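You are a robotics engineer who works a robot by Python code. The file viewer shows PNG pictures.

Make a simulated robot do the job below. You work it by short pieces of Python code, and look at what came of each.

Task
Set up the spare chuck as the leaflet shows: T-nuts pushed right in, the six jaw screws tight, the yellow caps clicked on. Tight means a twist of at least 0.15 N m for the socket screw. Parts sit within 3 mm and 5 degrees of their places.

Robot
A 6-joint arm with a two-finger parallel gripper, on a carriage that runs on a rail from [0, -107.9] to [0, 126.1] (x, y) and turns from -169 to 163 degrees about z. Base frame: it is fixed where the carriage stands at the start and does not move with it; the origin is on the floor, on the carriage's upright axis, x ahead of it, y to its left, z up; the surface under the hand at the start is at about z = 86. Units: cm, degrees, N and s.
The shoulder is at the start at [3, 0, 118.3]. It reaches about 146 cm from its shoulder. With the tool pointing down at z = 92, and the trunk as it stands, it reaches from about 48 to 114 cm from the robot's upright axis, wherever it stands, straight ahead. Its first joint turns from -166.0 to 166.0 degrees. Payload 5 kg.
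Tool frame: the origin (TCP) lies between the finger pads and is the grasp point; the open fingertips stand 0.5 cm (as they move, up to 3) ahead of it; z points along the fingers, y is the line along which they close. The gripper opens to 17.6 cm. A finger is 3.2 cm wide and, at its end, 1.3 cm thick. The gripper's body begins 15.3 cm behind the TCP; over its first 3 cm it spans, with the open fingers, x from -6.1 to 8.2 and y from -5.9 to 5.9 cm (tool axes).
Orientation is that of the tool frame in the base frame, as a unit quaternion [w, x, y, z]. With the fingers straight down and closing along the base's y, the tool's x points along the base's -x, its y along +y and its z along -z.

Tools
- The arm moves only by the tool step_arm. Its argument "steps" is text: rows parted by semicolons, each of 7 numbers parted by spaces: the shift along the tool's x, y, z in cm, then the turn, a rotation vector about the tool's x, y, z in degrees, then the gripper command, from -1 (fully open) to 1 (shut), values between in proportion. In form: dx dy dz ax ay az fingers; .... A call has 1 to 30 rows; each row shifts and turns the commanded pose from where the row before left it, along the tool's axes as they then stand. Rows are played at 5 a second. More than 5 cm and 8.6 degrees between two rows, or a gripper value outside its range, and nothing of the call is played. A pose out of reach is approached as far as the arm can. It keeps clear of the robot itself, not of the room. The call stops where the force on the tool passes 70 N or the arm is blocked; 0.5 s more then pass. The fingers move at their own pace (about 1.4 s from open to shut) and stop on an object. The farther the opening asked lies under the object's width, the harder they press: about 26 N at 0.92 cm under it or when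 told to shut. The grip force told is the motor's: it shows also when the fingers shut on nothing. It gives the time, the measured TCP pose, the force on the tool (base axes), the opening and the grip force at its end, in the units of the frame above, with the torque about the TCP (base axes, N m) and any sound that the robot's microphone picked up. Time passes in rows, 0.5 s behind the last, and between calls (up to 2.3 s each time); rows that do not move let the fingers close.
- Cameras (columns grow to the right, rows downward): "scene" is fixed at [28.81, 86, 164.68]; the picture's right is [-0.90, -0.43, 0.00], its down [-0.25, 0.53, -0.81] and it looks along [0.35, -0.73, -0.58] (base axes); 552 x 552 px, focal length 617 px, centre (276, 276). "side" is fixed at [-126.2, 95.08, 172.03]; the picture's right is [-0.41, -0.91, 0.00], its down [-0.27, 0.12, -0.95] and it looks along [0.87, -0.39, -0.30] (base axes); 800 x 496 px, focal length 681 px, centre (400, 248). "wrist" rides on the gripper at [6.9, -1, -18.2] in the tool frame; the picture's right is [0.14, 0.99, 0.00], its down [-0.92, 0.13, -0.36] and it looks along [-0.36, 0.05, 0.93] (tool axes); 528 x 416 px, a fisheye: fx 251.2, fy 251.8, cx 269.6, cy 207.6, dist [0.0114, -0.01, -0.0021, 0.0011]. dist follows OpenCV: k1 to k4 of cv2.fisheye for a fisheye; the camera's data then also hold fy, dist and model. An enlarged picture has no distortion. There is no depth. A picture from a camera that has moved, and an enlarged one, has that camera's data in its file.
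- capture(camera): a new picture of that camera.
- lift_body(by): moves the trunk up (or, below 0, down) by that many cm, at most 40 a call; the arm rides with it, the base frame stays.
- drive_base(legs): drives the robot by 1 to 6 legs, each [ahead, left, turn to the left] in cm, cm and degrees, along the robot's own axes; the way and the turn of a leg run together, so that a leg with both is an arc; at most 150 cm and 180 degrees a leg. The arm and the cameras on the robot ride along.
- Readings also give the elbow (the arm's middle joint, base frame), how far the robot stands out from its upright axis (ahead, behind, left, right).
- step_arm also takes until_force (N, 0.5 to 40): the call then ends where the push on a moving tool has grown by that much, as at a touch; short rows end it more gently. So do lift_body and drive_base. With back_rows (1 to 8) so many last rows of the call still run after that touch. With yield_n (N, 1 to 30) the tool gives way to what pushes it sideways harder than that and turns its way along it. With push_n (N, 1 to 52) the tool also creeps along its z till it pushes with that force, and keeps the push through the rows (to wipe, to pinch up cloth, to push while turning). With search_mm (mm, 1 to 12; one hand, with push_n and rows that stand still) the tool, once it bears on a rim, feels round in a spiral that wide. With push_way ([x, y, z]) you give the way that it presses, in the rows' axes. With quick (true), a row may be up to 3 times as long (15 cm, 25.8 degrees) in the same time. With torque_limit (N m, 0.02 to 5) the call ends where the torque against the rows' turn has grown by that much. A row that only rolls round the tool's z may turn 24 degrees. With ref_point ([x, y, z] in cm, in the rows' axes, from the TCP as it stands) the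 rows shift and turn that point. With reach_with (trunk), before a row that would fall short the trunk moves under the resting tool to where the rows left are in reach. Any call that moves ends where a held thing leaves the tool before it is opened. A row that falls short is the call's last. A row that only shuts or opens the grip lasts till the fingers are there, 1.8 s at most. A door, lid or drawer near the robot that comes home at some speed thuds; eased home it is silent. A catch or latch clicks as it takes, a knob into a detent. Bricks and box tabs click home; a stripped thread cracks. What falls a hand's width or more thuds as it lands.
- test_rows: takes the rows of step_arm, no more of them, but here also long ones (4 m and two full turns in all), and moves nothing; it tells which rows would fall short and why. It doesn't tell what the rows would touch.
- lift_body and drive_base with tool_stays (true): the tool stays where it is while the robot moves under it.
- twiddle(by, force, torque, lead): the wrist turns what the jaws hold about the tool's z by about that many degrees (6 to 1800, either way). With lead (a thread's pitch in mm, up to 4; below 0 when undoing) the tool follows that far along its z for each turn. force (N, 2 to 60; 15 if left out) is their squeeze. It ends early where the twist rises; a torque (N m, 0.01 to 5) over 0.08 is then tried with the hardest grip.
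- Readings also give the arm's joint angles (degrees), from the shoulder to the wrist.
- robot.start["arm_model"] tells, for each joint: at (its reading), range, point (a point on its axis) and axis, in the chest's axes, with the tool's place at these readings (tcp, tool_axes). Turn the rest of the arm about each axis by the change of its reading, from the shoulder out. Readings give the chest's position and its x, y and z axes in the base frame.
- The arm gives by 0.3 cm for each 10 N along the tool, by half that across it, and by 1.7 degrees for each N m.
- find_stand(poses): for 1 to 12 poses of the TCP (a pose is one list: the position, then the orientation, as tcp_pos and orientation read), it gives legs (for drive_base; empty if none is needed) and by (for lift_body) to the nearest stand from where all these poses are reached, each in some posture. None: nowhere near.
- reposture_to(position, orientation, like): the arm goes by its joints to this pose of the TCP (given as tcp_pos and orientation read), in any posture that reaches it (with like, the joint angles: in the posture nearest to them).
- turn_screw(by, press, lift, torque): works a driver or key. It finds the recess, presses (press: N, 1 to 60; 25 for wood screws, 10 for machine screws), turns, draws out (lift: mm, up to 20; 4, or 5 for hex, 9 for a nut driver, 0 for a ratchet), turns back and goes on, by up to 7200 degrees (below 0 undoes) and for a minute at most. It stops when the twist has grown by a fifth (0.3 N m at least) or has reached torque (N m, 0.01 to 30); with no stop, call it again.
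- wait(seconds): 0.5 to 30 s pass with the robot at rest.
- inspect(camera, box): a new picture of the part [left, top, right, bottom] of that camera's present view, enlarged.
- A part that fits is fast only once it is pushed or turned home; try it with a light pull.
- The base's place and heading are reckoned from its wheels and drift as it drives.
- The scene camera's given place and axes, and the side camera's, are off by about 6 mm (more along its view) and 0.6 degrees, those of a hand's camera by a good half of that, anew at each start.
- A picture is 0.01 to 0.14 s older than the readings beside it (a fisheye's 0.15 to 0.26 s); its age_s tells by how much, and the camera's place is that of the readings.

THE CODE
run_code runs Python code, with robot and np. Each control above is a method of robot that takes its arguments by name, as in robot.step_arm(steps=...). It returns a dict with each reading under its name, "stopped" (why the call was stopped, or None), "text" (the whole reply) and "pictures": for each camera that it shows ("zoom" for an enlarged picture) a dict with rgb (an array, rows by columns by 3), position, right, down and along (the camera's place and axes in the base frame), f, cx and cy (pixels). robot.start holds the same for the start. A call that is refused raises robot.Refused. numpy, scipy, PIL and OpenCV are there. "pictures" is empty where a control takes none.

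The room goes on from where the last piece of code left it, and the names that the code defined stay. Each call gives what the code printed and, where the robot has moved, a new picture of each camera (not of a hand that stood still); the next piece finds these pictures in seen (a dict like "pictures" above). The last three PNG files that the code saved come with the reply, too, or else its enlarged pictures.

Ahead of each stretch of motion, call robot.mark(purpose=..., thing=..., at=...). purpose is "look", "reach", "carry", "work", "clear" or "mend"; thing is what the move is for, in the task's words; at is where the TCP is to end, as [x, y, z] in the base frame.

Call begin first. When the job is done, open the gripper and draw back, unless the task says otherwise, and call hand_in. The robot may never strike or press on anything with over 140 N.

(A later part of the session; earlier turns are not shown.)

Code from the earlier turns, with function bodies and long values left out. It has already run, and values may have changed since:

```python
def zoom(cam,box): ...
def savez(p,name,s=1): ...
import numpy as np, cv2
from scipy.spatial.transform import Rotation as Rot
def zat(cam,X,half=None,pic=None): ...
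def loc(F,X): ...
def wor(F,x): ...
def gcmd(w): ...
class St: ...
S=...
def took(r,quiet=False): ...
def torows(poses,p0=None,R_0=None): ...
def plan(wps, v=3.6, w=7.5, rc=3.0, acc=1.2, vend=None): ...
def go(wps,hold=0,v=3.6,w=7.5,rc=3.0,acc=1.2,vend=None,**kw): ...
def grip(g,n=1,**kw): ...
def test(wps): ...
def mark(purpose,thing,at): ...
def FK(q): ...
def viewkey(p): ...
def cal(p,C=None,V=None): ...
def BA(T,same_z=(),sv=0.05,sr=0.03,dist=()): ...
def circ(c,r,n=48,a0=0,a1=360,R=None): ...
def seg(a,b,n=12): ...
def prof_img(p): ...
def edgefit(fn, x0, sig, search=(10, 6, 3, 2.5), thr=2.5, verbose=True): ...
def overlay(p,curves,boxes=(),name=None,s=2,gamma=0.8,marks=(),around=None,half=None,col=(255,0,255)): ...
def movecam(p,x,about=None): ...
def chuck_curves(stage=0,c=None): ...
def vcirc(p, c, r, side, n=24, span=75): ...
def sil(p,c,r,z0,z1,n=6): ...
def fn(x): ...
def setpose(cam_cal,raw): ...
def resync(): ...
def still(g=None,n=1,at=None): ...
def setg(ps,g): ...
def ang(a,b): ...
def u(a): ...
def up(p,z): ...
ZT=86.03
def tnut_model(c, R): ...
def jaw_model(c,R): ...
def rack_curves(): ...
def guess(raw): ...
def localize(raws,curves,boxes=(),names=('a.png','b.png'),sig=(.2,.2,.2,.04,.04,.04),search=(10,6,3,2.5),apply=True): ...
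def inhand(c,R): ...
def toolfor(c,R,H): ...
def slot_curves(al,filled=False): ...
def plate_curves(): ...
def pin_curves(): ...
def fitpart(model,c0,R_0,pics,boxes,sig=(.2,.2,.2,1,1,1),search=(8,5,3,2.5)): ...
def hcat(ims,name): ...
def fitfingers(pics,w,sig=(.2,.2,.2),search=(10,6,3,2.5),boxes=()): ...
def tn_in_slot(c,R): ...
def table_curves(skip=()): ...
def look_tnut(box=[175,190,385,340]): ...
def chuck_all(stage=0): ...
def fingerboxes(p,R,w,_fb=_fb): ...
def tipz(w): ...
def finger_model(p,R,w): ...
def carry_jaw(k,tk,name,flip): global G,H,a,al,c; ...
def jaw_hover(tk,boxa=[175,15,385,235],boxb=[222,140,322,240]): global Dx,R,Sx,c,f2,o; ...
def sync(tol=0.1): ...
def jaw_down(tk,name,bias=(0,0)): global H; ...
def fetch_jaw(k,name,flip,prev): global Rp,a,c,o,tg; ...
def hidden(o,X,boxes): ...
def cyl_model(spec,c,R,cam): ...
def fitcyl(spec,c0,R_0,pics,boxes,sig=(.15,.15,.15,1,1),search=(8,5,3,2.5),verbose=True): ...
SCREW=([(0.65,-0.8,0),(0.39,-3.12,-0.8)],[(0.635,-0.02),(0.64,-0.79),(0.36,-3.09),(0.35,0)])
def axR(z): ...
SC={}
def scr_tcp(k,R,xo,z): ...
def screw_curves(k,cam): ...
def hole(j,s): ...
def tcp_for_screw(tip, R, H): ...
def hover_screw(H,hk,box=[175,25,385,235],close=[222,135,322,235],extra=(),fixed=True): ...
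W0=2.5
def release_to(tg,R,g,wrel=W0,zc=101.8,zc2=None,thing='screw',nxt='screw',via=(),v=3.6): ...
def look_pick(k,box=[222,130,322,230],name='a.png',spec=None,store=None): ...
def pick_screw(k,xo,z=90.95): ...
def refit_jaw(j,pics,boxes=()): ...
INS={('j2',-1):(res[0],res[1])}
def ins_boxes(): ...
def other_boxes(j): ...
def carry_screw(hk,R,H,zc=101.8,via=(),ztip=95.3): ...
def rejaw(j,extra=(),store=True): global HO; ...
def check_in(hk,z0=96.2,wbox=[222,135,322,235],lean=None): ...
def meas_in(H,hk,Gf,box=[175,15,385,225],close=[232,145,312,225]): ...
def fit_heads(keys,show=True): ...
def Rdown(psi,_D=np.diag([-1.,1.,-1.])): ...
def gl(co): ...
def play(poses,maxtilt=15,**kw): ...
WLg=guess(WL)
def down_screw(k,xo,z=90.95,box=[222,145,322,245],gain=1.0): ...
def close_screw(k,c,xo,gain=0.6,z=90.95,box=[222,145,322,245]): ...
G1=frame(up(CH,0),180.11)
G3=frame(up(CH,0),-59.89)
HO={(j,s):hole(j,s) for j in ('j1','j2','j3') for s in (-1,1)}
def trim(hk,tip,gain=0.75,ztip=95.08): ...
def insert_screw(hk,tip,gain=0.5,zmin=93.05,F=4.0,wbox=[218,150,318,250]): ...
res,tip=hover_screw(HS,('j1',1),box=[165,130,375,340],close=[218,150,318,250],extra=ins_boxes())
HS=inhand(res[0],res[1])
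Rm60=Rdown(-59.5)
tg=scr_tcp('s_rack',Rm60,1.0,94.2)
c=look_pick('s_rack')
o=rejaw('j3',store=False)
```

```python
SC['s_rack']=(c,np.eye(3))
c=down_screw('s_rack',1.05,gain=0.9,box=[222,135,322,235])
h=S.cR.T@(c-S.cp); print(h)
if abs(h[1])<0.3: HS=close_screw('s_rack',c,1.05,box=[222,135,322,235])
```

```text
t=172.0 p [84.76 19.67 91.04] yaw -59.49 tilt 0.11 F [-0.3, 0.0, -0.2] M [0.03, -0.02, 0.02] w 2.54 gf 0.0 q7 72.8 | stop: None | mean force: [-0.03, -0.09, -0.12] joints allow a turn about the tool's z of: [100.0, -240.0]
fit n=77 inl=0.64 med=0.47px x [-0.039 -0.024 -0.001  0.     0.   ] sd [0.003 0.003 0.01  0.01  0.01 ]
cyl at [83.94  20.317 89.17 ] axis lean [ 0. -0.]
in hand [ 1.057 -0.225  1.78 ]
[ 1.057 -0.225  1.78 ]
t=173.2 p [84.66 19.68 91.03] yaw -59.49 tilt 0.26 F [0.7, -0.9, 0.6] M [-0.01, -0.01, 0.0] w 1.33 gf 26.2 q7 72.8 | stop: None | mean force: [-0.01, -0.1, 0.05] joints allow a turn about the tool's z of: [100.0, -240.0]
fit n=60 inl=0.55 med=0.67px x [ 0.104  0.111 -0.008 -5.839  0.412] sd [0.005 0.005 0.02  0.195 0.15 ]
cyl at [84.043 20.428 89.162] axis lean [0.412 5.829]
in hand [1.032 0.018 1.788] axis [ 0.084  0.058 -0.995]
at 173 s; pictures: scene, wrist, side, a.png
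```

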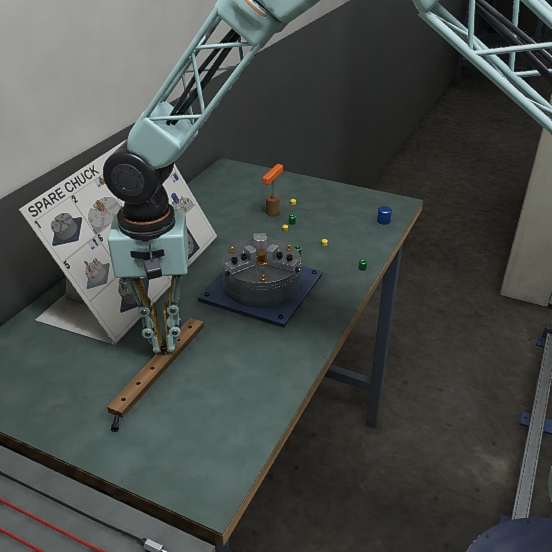

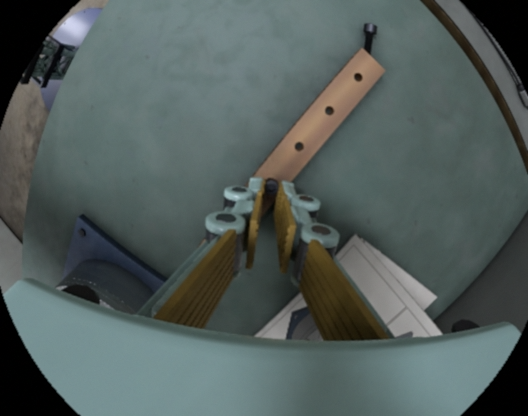

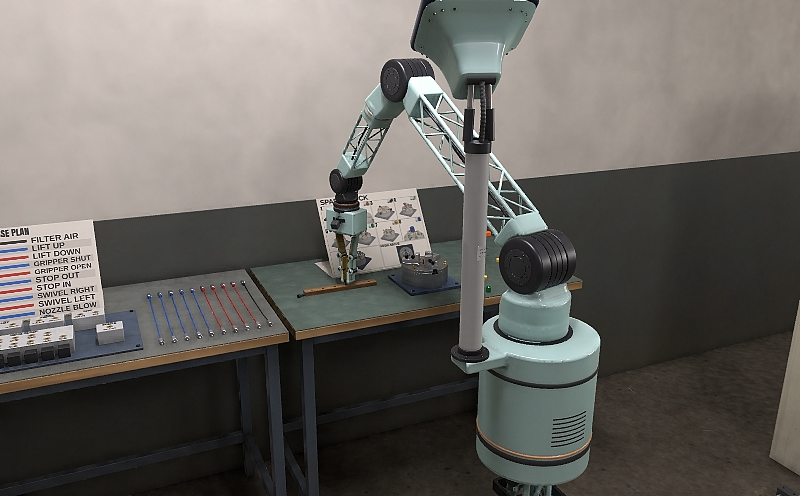

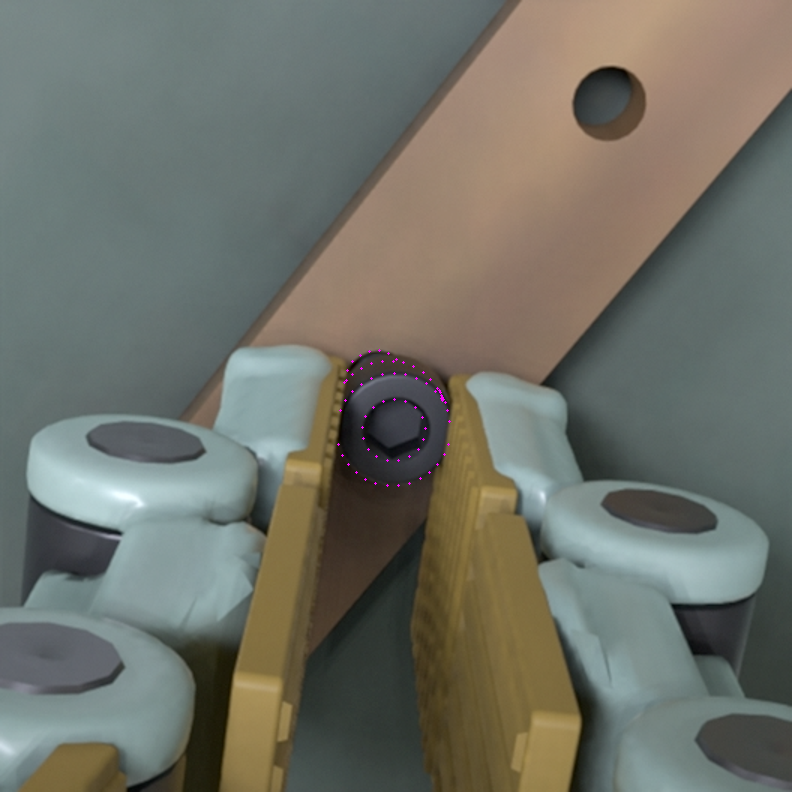

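```python
HS=(HS[0],axR(np.array([0,0.03,-1.0])/np.linalg.norm([0,0.03,1])))
print(HS[1][:,2])
HO['j3',-1]=wor(G3,np.array([4.20,0.0,94.87])); HO['j3',1]=wor(G3,np.array([6.40,0.0,94.87]))
poses=carry_screw(('j3',-1),S.cR,HS,via=[(np.array([83.8,-3.0,102.5]),None,None)],zc=102.4,ztip=95.6)
r=play(poses+still(n=3,at=poses[-1])); print(S.cp,S.p); sync()
res,tip=hover_screw(HS,('j3',-1),extra=ins_boxes())
```

```text
[ 0.    0.03 -1.  ]
15 [(84.6, 19.5, 91.7), (84.6, 19.5, 93.7), (84.6, 19.5, 96.7), (84.5, 18.5, 99.2), (84.4, 15.5, 100.0), (84.3, 12.1, 100.4), (84.2, 8.7, 100.9), (84.1, 5.4, 101.3), (84.0, 2.0, 101.8), (83.8, -1.4, 102.3), (83.2, -4.6, 102.5), (82.0, -7.8, 102.4), (81.1, -10.4, 102.1), (80.7, -11.5, 101.3), (80.7, -11.5, 100.5)]
t=176.9 p [ 80.79 -11.46 100.57] yaw -59.49 tilt 0.26 F [1.3, -0.1, 0.0] M [-0.02, 0.0, -0.01] w 1.33 gf 25.4 q7 50.8 | stop: None | mean force: [0.12, 0.08, -0.38] joints allow a turn about the tool's z of: [120.0, -220.0]
[ 80.689 -11.452 100.527] [ 80.79 -11.46 100.57]
fit n=746 inl=0.67 med=0.48px x [ 0.157 -0.02  -0.005  0.005  0.025 -0.017] sd [0.012 0.013 0.006 0.029 0.028 0.016]
pose [ 80.846 -11.53  100.522] was [ 80.689 -11.51  100.527] off to reading [ 0.056 -0.07  -0.048] yaw -59.48 tilt [0.079 0.029]
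fit n=211 inl=0.54 med=0.72px x [-0.032  0.024  0.016 -1.54   0.408] sd [0.003 0.003 0.004 0.083 0.17 ]
cyl at [ 80.308 -10.607  98.749] axis lean [2.934 1.273]
tcp [ 80.846 -11.53  100.522] reading [ 80.79 -11.46 100.57] inhand [1.069 0.003 1.773] tip [ 80.147 -10.677  95.614] tip-hole [ 0.047 -0.076  0.744]
at 177 s; pictures: scene, wrist, side, a.png, b.png, c.png
```

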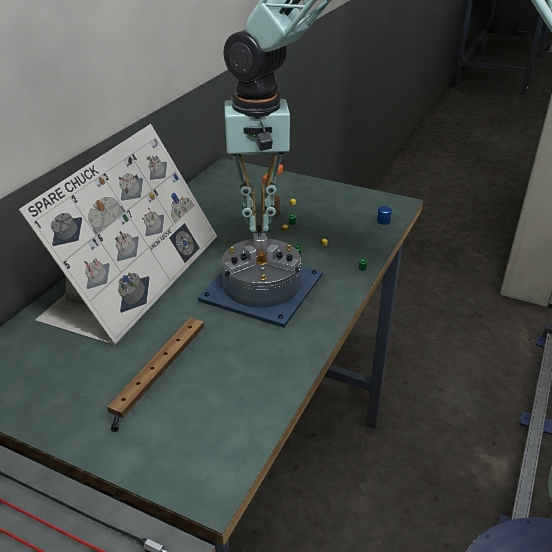

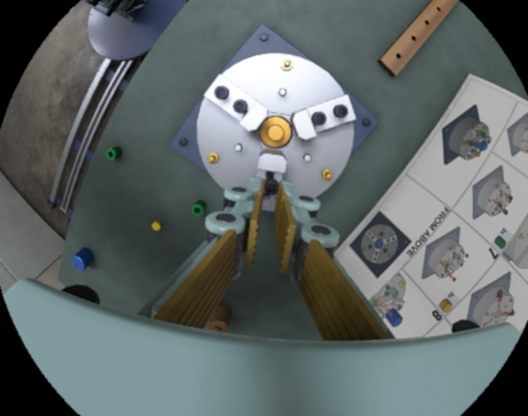

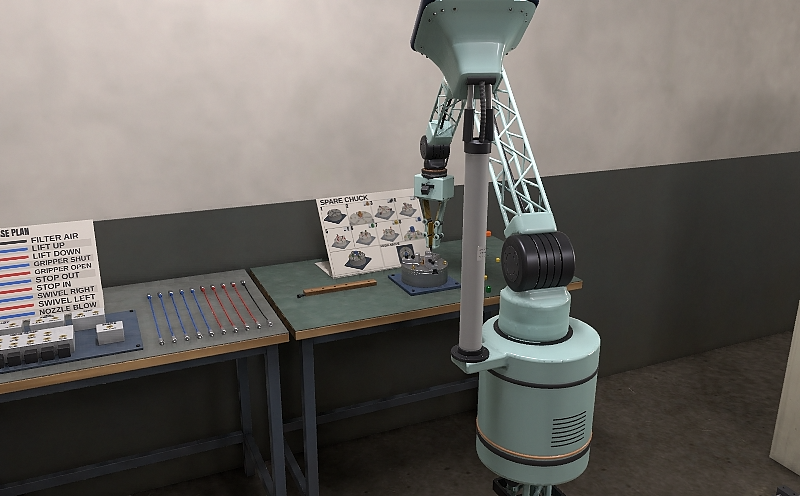

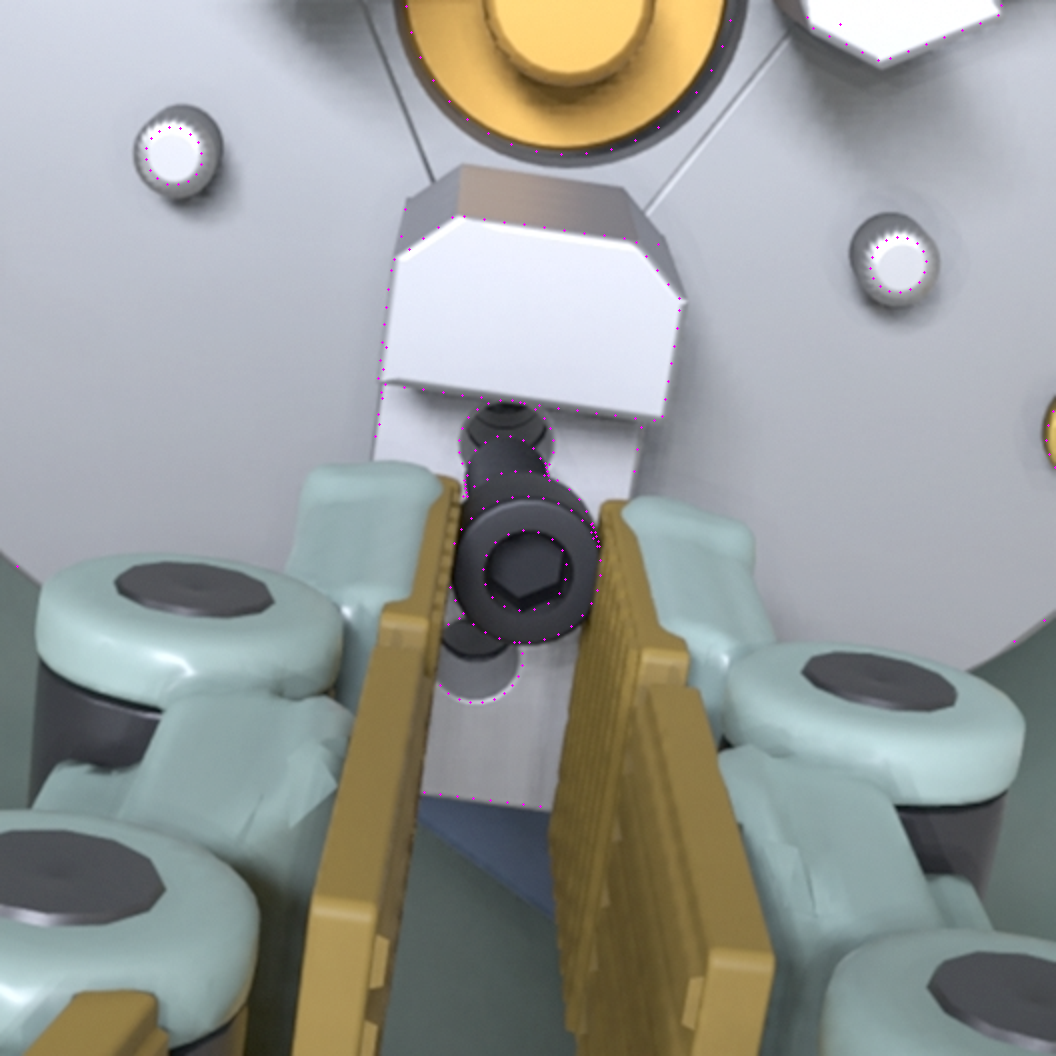

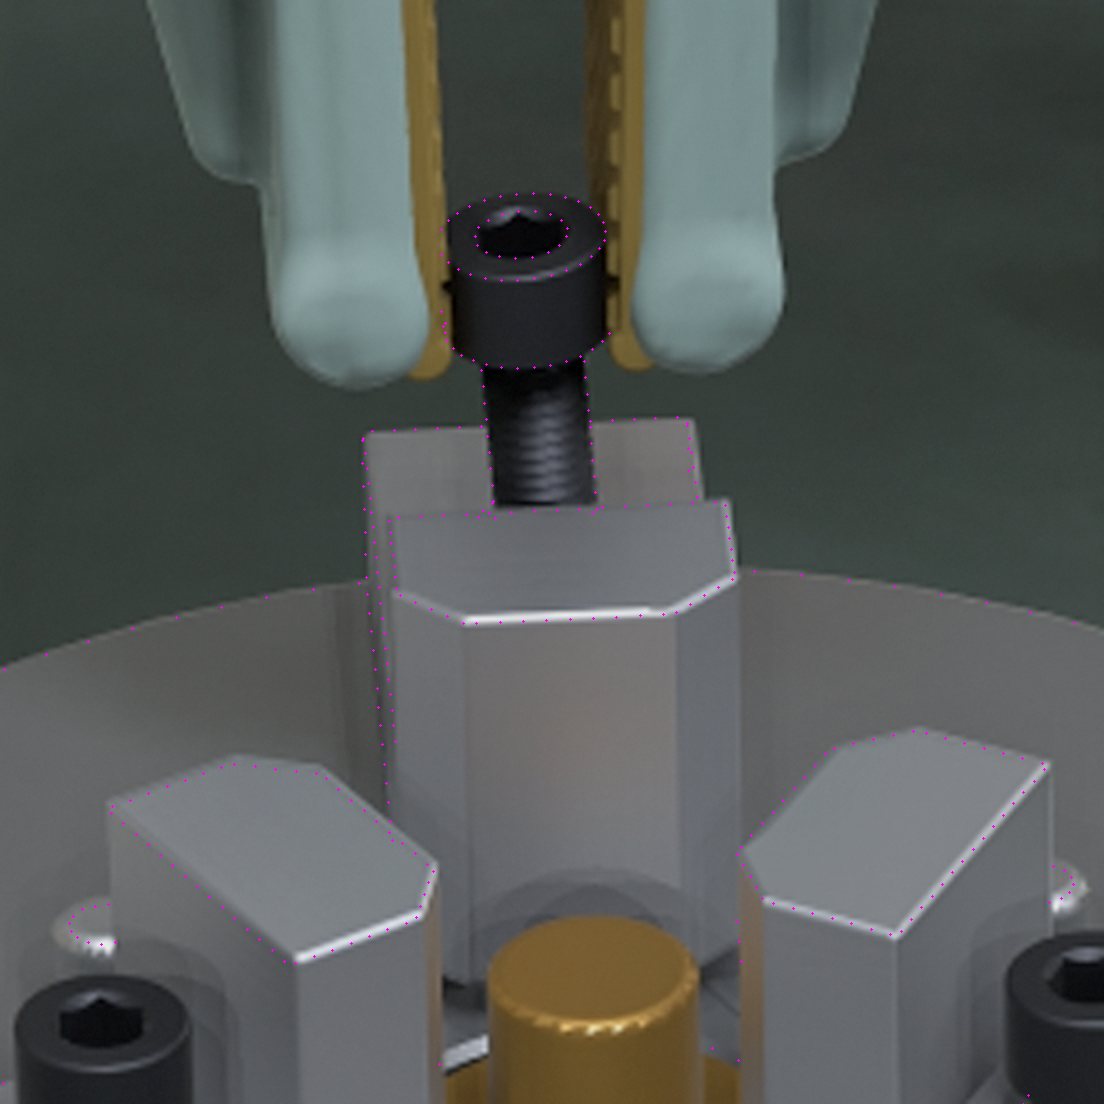

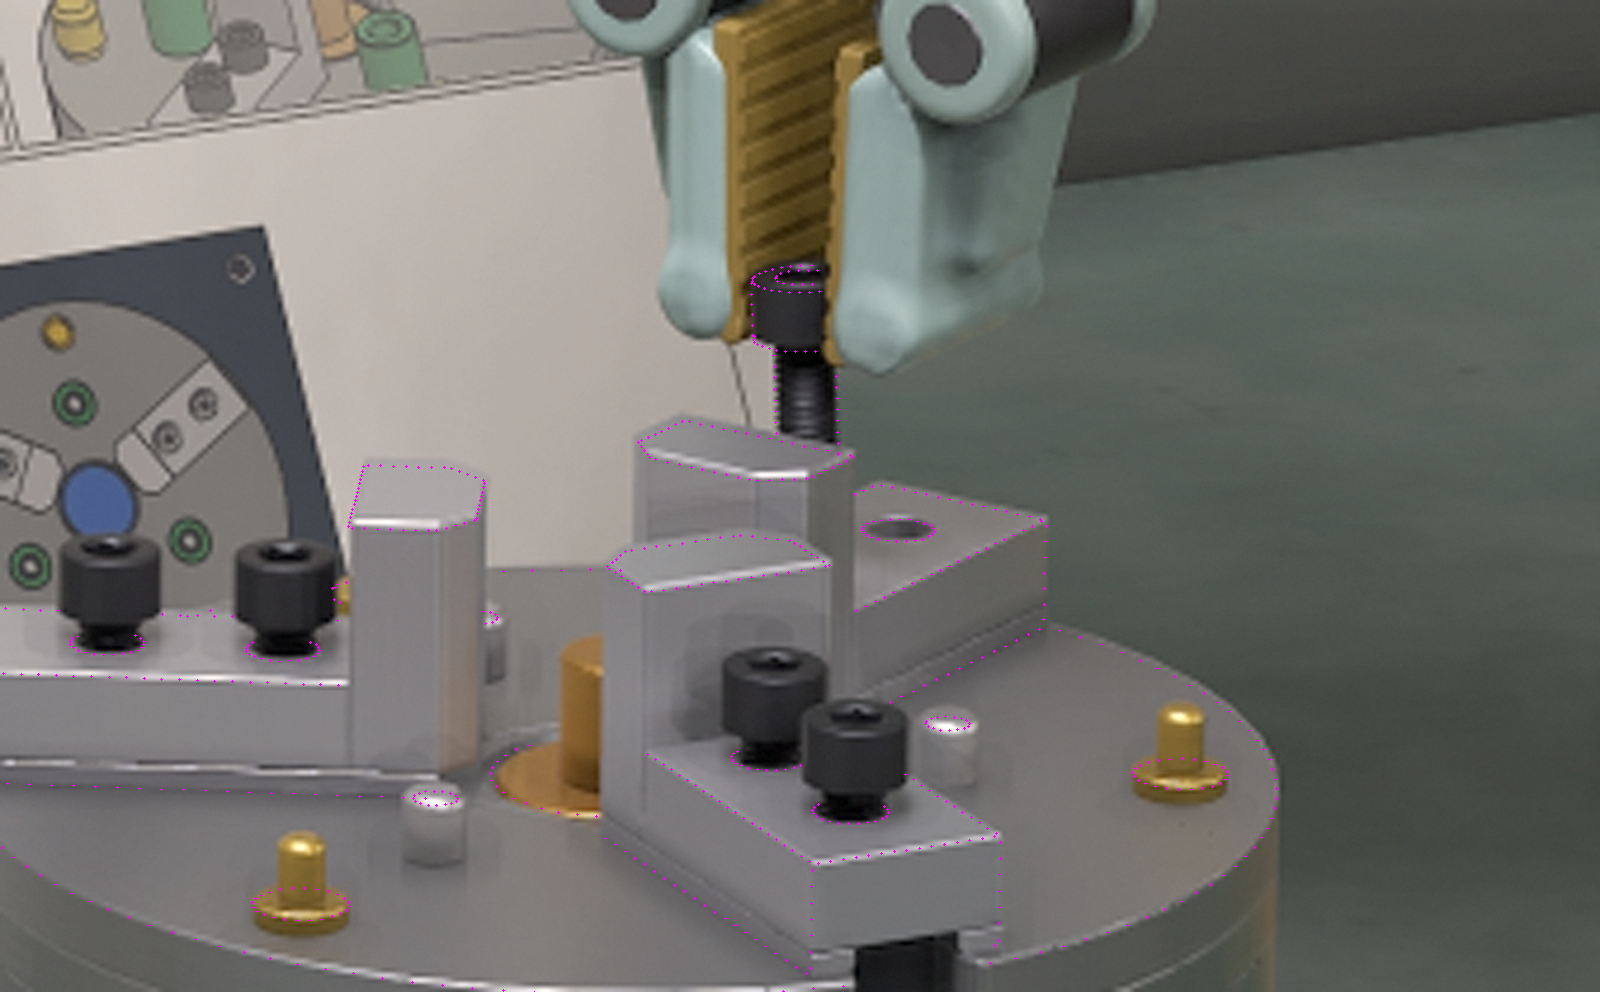

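```python
HS=inhand(res[0],res[1])
r=insert_screw(('j3',-1),tip,gain=0.7,wbox=[222,135,322,235])
```

```text
t=178.7 p [ 80.9  -11.44  98.02] yaw -59.49 tilt 0.26 F [-2.9, -1.3, -0.2] M [0.01, 0.04, 0.03] w 1.33 gf 25.8 q7 50.9 | stop: None | joints allow a turn about the tool's z of: [120.0, -220.0]
tip z 93.06420023644569
at 179 s; pictures: scene, wrist, side, b.png, a.png
```

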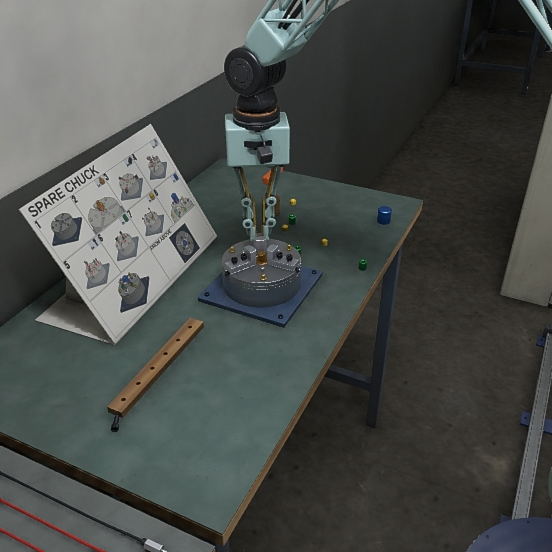

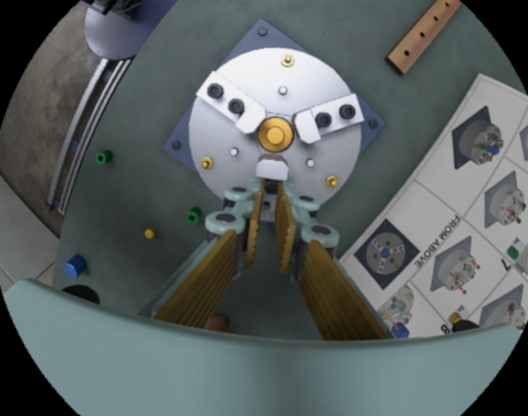

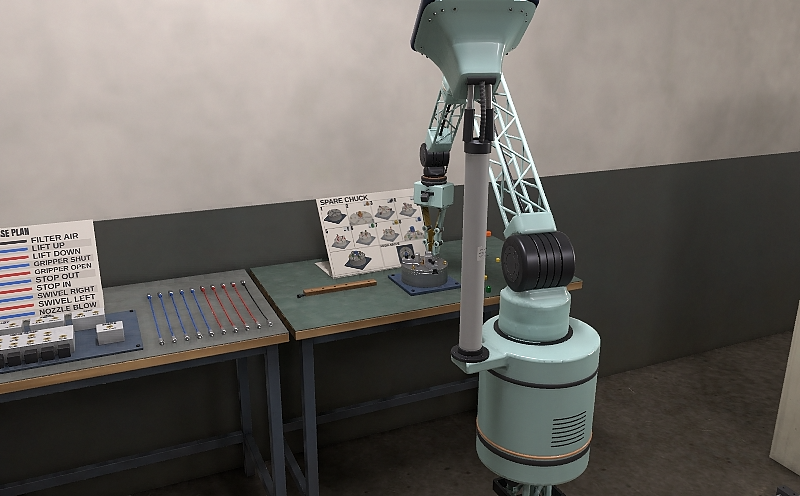

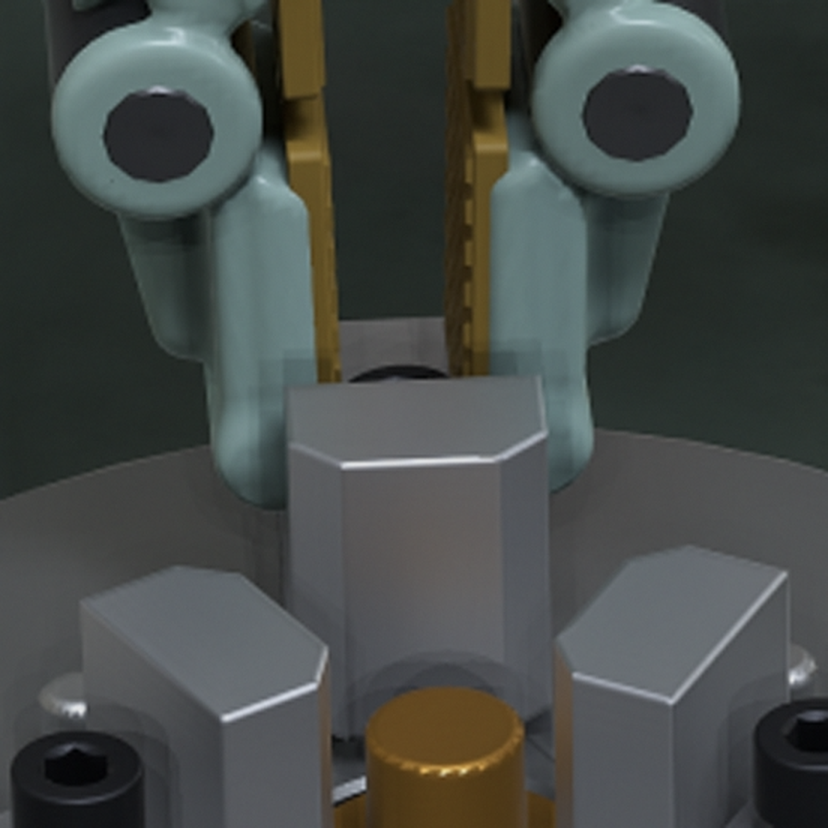

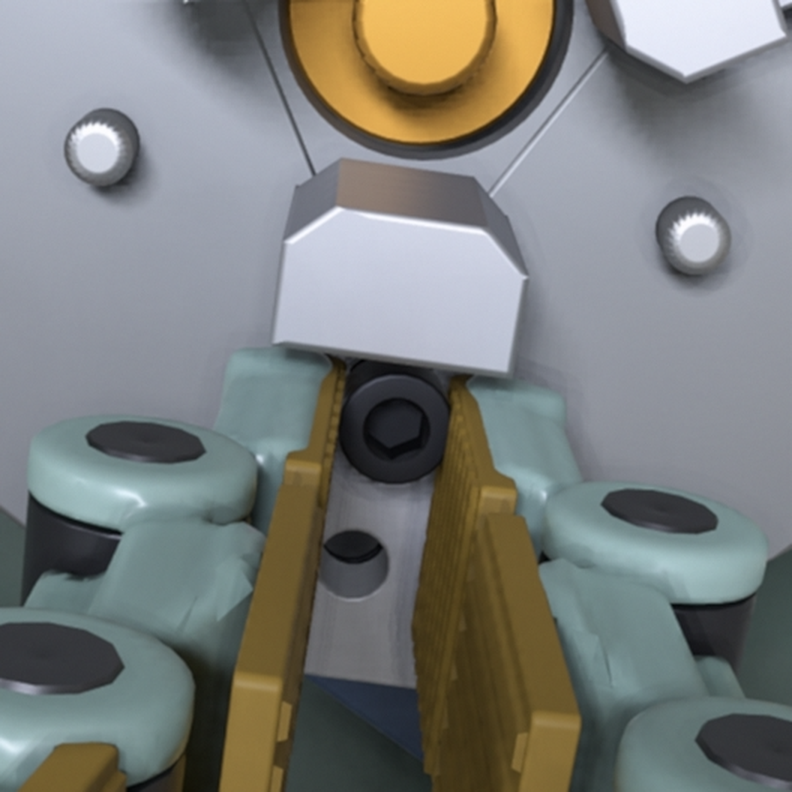

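```python
INS[('j3',-1)]=(up(HO['j3',-1][:2],96.1),np.eye(3))
cL,RL=SC['s_lie']; print(cL,RL[:,2])
ps=cal(zat('scene',cL,half=14)); pdd=cal(zat('side',cL,half=16))
rackbox=[(np.array([83.95,22.5,86.7]),np.eye(3),[1.3,12.55,0.69])]
res=fitcyl(SCREW,cL,RL,[ps,pdd],rackbox,sig=(.1,.1,.03,2,2)); overlay(*res[2][0],name='a.png',s=1.5); overlay(*res[2][1],name='b.png',s=1.2)
res2=fitcyl(SCREW,cL,RL,[WLg],rackbox,sig=(.2,.2,.01,2,2),search=(20,12,6,3,2.5)); overlay(*res2[2][0],name='c.png',s=1.5)
print(res[0],res[1][:,2],res2[0],res2[1][:,2])
def Rlean(psi,th):   # hand leans toward its camera side by th
    R=Rdown(psi); return Rot.from_rotvec(np.radians(th)*np.cross([0,0,1.],R[:,0])).as_matrix()@R
aL=res[1][:,2]; azL=np.degrees(np.arctan2(aL[1],aL[0])); print(azL)
Rpk=Rlean(azL-180,55); print(Rpk.round(3))
corner=res[0]-0.38*aL; corner[2]=ZT+0.05
ppk=corner-Rpk@np.array([1.6,0,tipz(1.3)]); ppk[2]=ZT+0.05+(Rpk@np.array([-1.6,0,-tipz(2.4)]))[2]
print(ppk)
HL=(Rpk.T@(res[0]-ppk),Rpk.T@res[1]); print(HL[0],HL[1][:,2])
lean=np.degrees(np.arctan2(HL[1][0,2],-HL[1][2,2])); print(lean)
Rpl=Rlean(-59.6,-lean); print((Rpl@HL[1])[:,2])
ppl=tcp_for_screw(up(HO['j3',1][:2],93.1),Rpl,HL); print(ppl)
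print(test([(S.cp+np.array([0,0,5]),S.cR),(ppk+np.array([0,0,4]),Rpk),(ppk,Rpk),(ppk+np.array([0,0,6]),Rpk),(ppl+np.array([0,0,5]),Rpl),(ppl,Rpl)]))
```

```text
[81.671 38.42  86.71 ] [-0.526  0.839  0.136]
fit n=194 inl=0.65 med=0.53px x [ 0.001  0.003 -0.005  0.222 -0.132] sd [0.004 0.003 0.004 0.085 0.068]
cyl at [81.672 38.423 86.705] axis lean [-30.069  48.177]
fit n=82 inl=0.60 med=0.60px x [ 0.008 -0.029 -0.001  0.169 -0.137] sd [0.003 0.005 0.01  0.31  0.142]
cyl at [81.679 38.391 86.709] axis lean [-30.061  48.174]
[81.672 38.423 86.705] [-0.525  0.841  0.133] [81.679 38.391 86.709] [-0.525  0.841  0.133]
121.97000613462227
[[-0.304  0.848  0.434]
 [ 0.487  0.529 -0.695]
 [-0.819 -0.    -0.574]]
[81.201 39.177 89.004]
[1.374 0.    2.047] [ 0.46   0.    -0.888]
27.38570951142657
[0. 0. 1.]
[ 82.297 -14.368  97.425]
every row is in reach
at 179 s; pictures: scene, wrist, side, a.png, b.png, c.png
```

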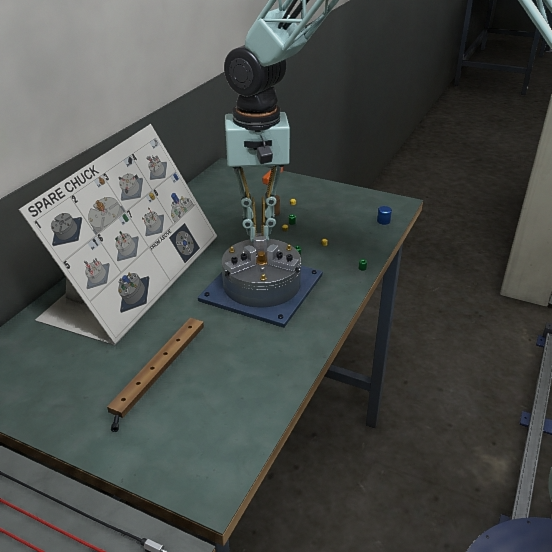

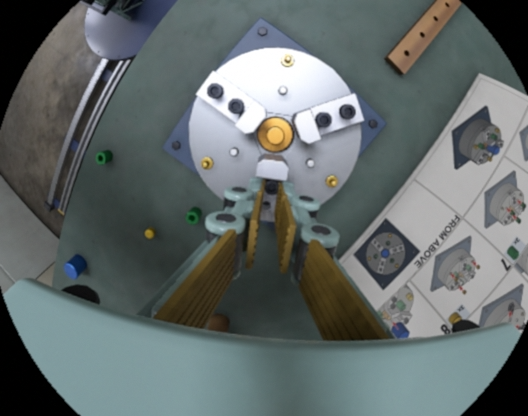

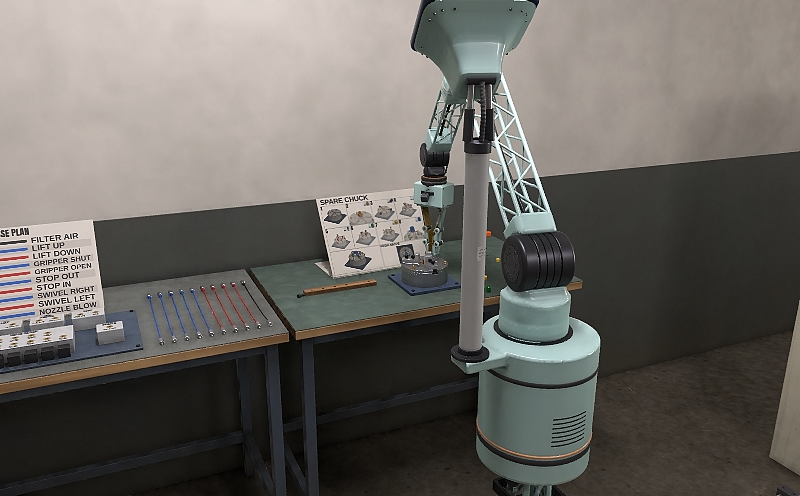

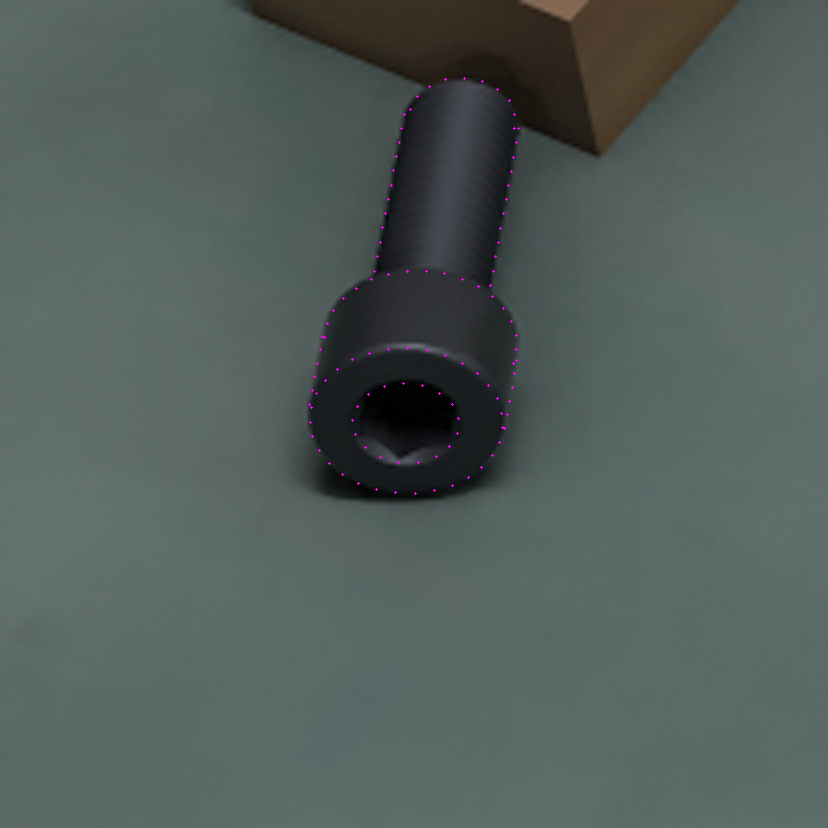

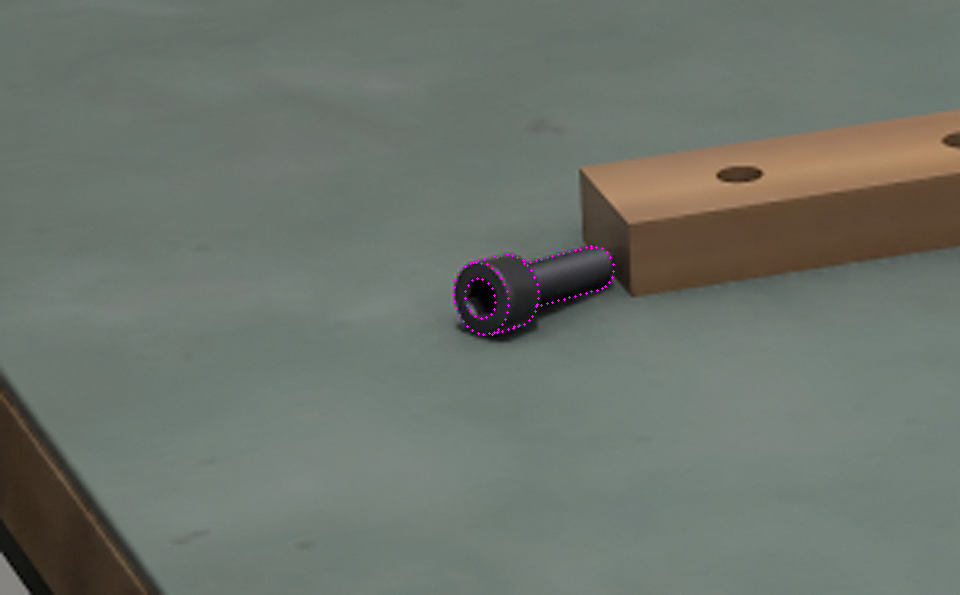

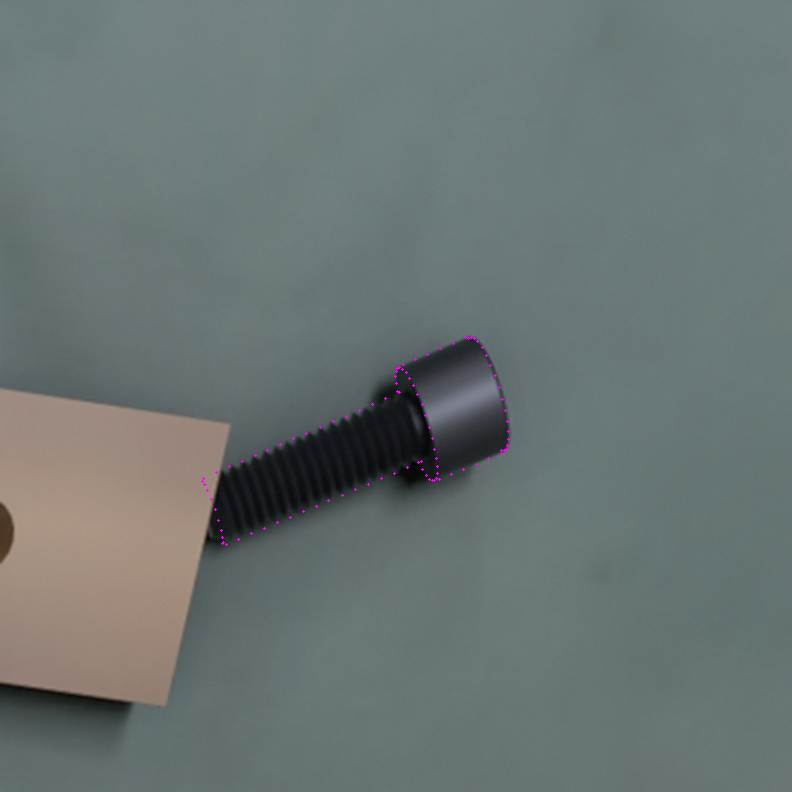

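```python
SC['s_lie']=(res[0],res[1])
tg=ppk+np.array([0,0,2.0])
mark('clear','screw',up(S.cp[:2],101.6)); grip(gcmd(2.4),n=2); sync()
mark('reach','screw',tg)
Rmid=Rlean(-58.5,8)
poses=plan([(up(S.cp[:2],101.8),None,None),(np.array([81.0,1.0,101.8]),Rmid,None),(ppk+np.array([0,0,4.5]),Rpk,None),(tg,Rpk,None)],rc=2.5)
for q in poses: print(q[0].round(1),np.degrees(np.arccos(-q[1][2,2])).round(1))
r=play(poses+still(n=3,at=poses[-1]),maxtilt=56); print(S.cp,S.p); sync()
w2=guess(zoom('wrist',[222,120,322,220])); FB=fingerboxes(S.cp,S.cR,S.last['width'])
resw=fitcyl(SCREW,SC['s_lie'][0],SC['s_lie'][1],[w2],FB,sig=(.3,.3,.3,.01,.01),search=(24,14,6,3,2.5)); overlay(*resw[2][0],name='a.png',s=1.5)
pdd=cal(zat('side',up(SC['s_lie'][0][:2],88.5),half=24)); ps=cal(zat('scene',up(SC['s_lie'][0][:2],88.5),half=28))
Lf,Bf=finger_model(S.cp,S.cR,S.last['width'])
overlay(pdd,Lf,Bf,name='c.png',s=1.5); overlay(ps,Lf,Bf,name='b.png',s=1.5)
```

```text
t=179.5 p [ 80.8  -11.33  97.94] yaw -59.49 tilt 0.26 F [-0.6, 0.0, 0.6] M [0.0, 0.01, 0.01] w 2.36 gf 0.0 q7 50.9 | stop: None | mean force: [-0.84, -0.41, -0.14] joints allow a turn about the tool's z of: [120.0, -220.0]
[ 80.8 -11.5  98.7] 0.1
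[ 80.8 -11.3 100.5] 0.1
[ 80.8  -9.4 101.8] 1.3
[ 80.9  -5.9 101.8] 3.6
[ 80.9  -2.3 101.8] 5.9
[ 81.    1.2 101.6] 8.2
[ 81.    4.6 101. ] 12.5
[ 81.    8.1 100.3] 16.7
[81.1 11.6 99.5] 21.0
[81.1 15.  98.8] 25.2
[81.1 18.5 98. ] 29.5
[81.1 21.9 97.3] 33.8
[81.1 25.4 96.5] 38.0
[81.1 28.8 95.8] 42.3
[81.2 32.3 95. ] 46.5
[81.2 35.7 94.3] 50.8
[81.2 38.4 93.2] 54.6
[81.2 39.2 91.8] 55.0
[81.2 39.2 91. ] 55.0
t=184.1 p [81.33 39.19 91.38] yaw -58.10 tilt 54.90 F [-1.0, -0.2, -0.2] M [0.0, -0.02, 0.01] w 2.36 gf 0.0 q7 143.0 | stop: None | mean force: [0.07, -0.13, -0.12] joints allow a turn about the tool's z of: [30.0, -310.0]
[81.201 39.177 91.004] [81.33 39.19 91.38]
fit n=90 inl=0.71 med=0.39px x [ 0.034  0.024 -0.075  0.    -0.   ] sd [0.036 0.052 0.028 0.01  0.01 ]
cyl at [81.706 38.447 86.63 ] axis lean [-30.069  48.177]
at 184 s; pictures: scene, wrist, side, a.png, c.png, b.png
```

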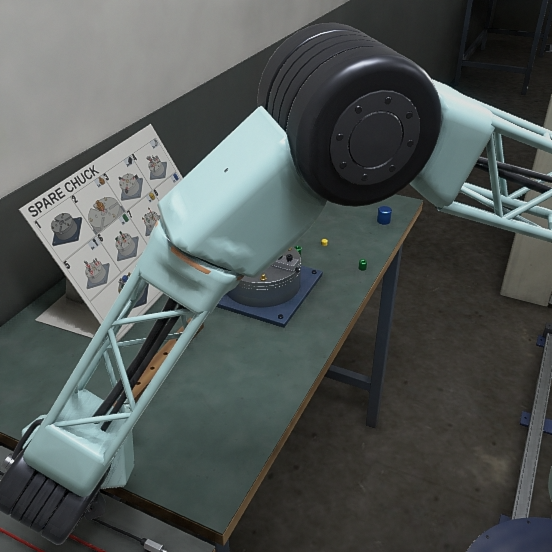

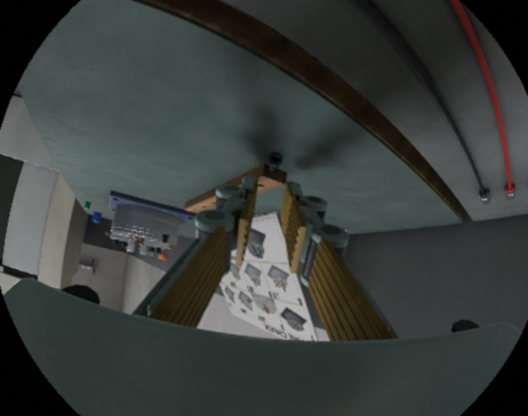

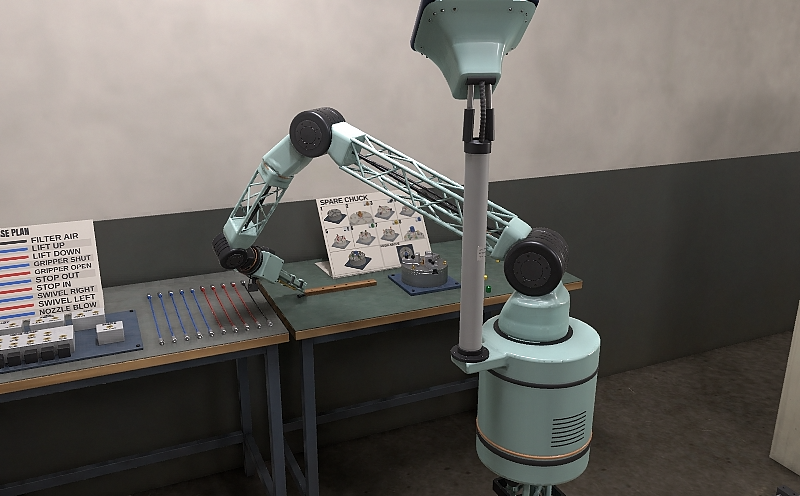

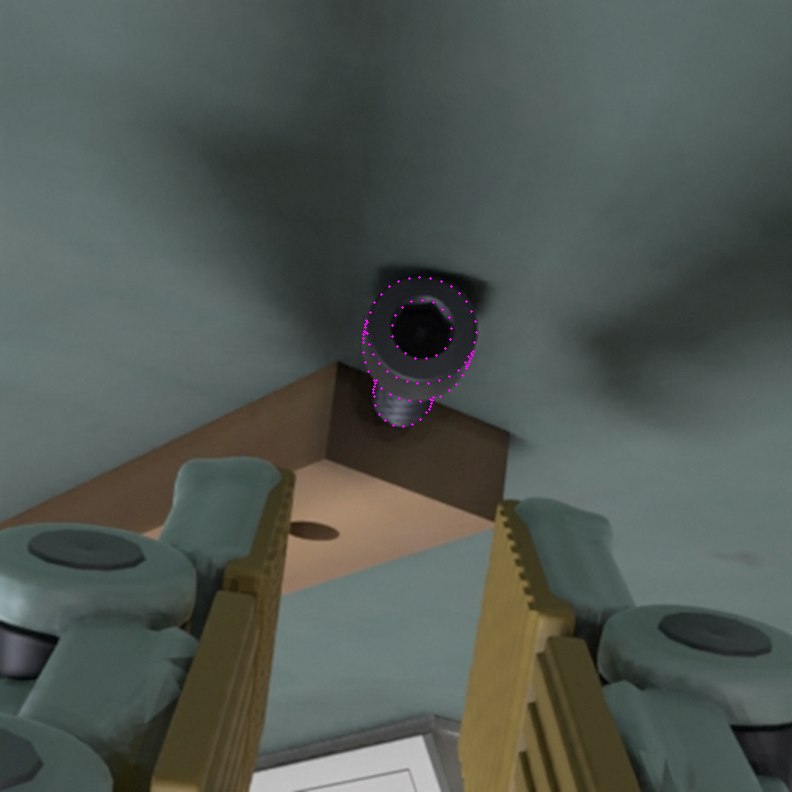

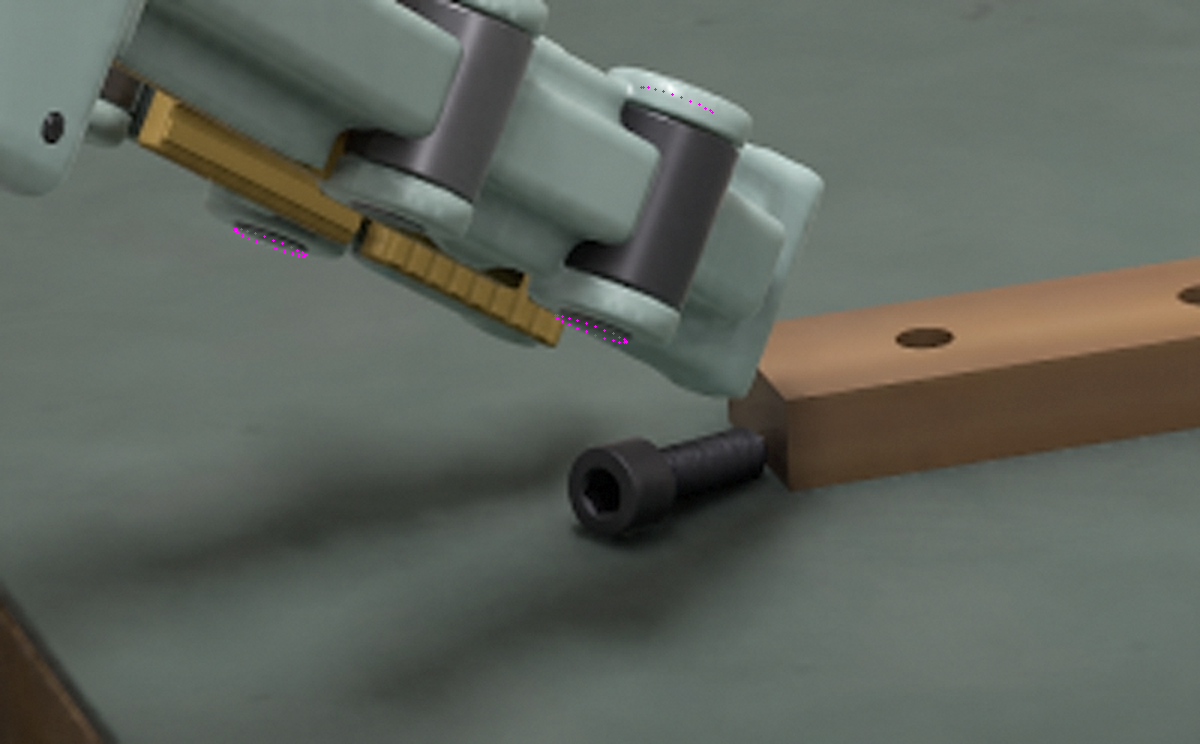

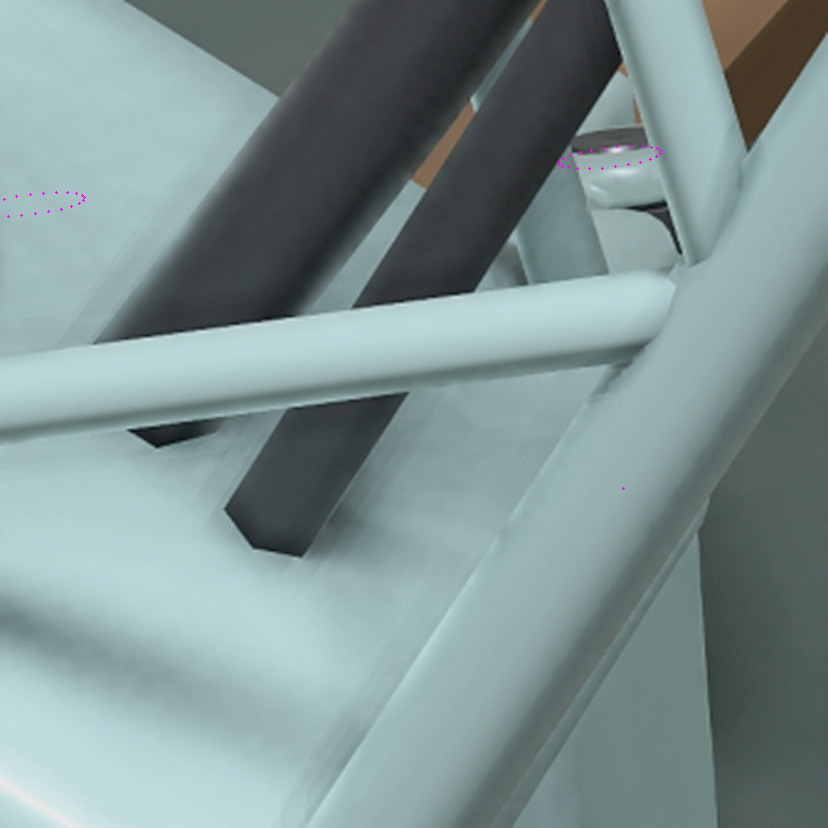

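```python
savez(zoom('side',[205,235,325,310]),'a.png',1.5)
print(S.cp, inhand(resw[0],resw[1])[0], ppk+(resw[0]-SC['s_lie'][0]))
x,o=fitfingers([pdd],S.last['width'],sig=(.2,.2,.2)); print(x)
```

```text
[81.201 39.177 91.23 ] [3.26  0.041 3.364] [81.235 39.201 88.929]
fit n=52 inl=0.46 med=0.91px x [ 0.053 -0.046  0.01 ] sd [0.175 0.045 0.068]
[ 0.053 -0.046  0.01 ]
at 184 s; pictures: a.png
```

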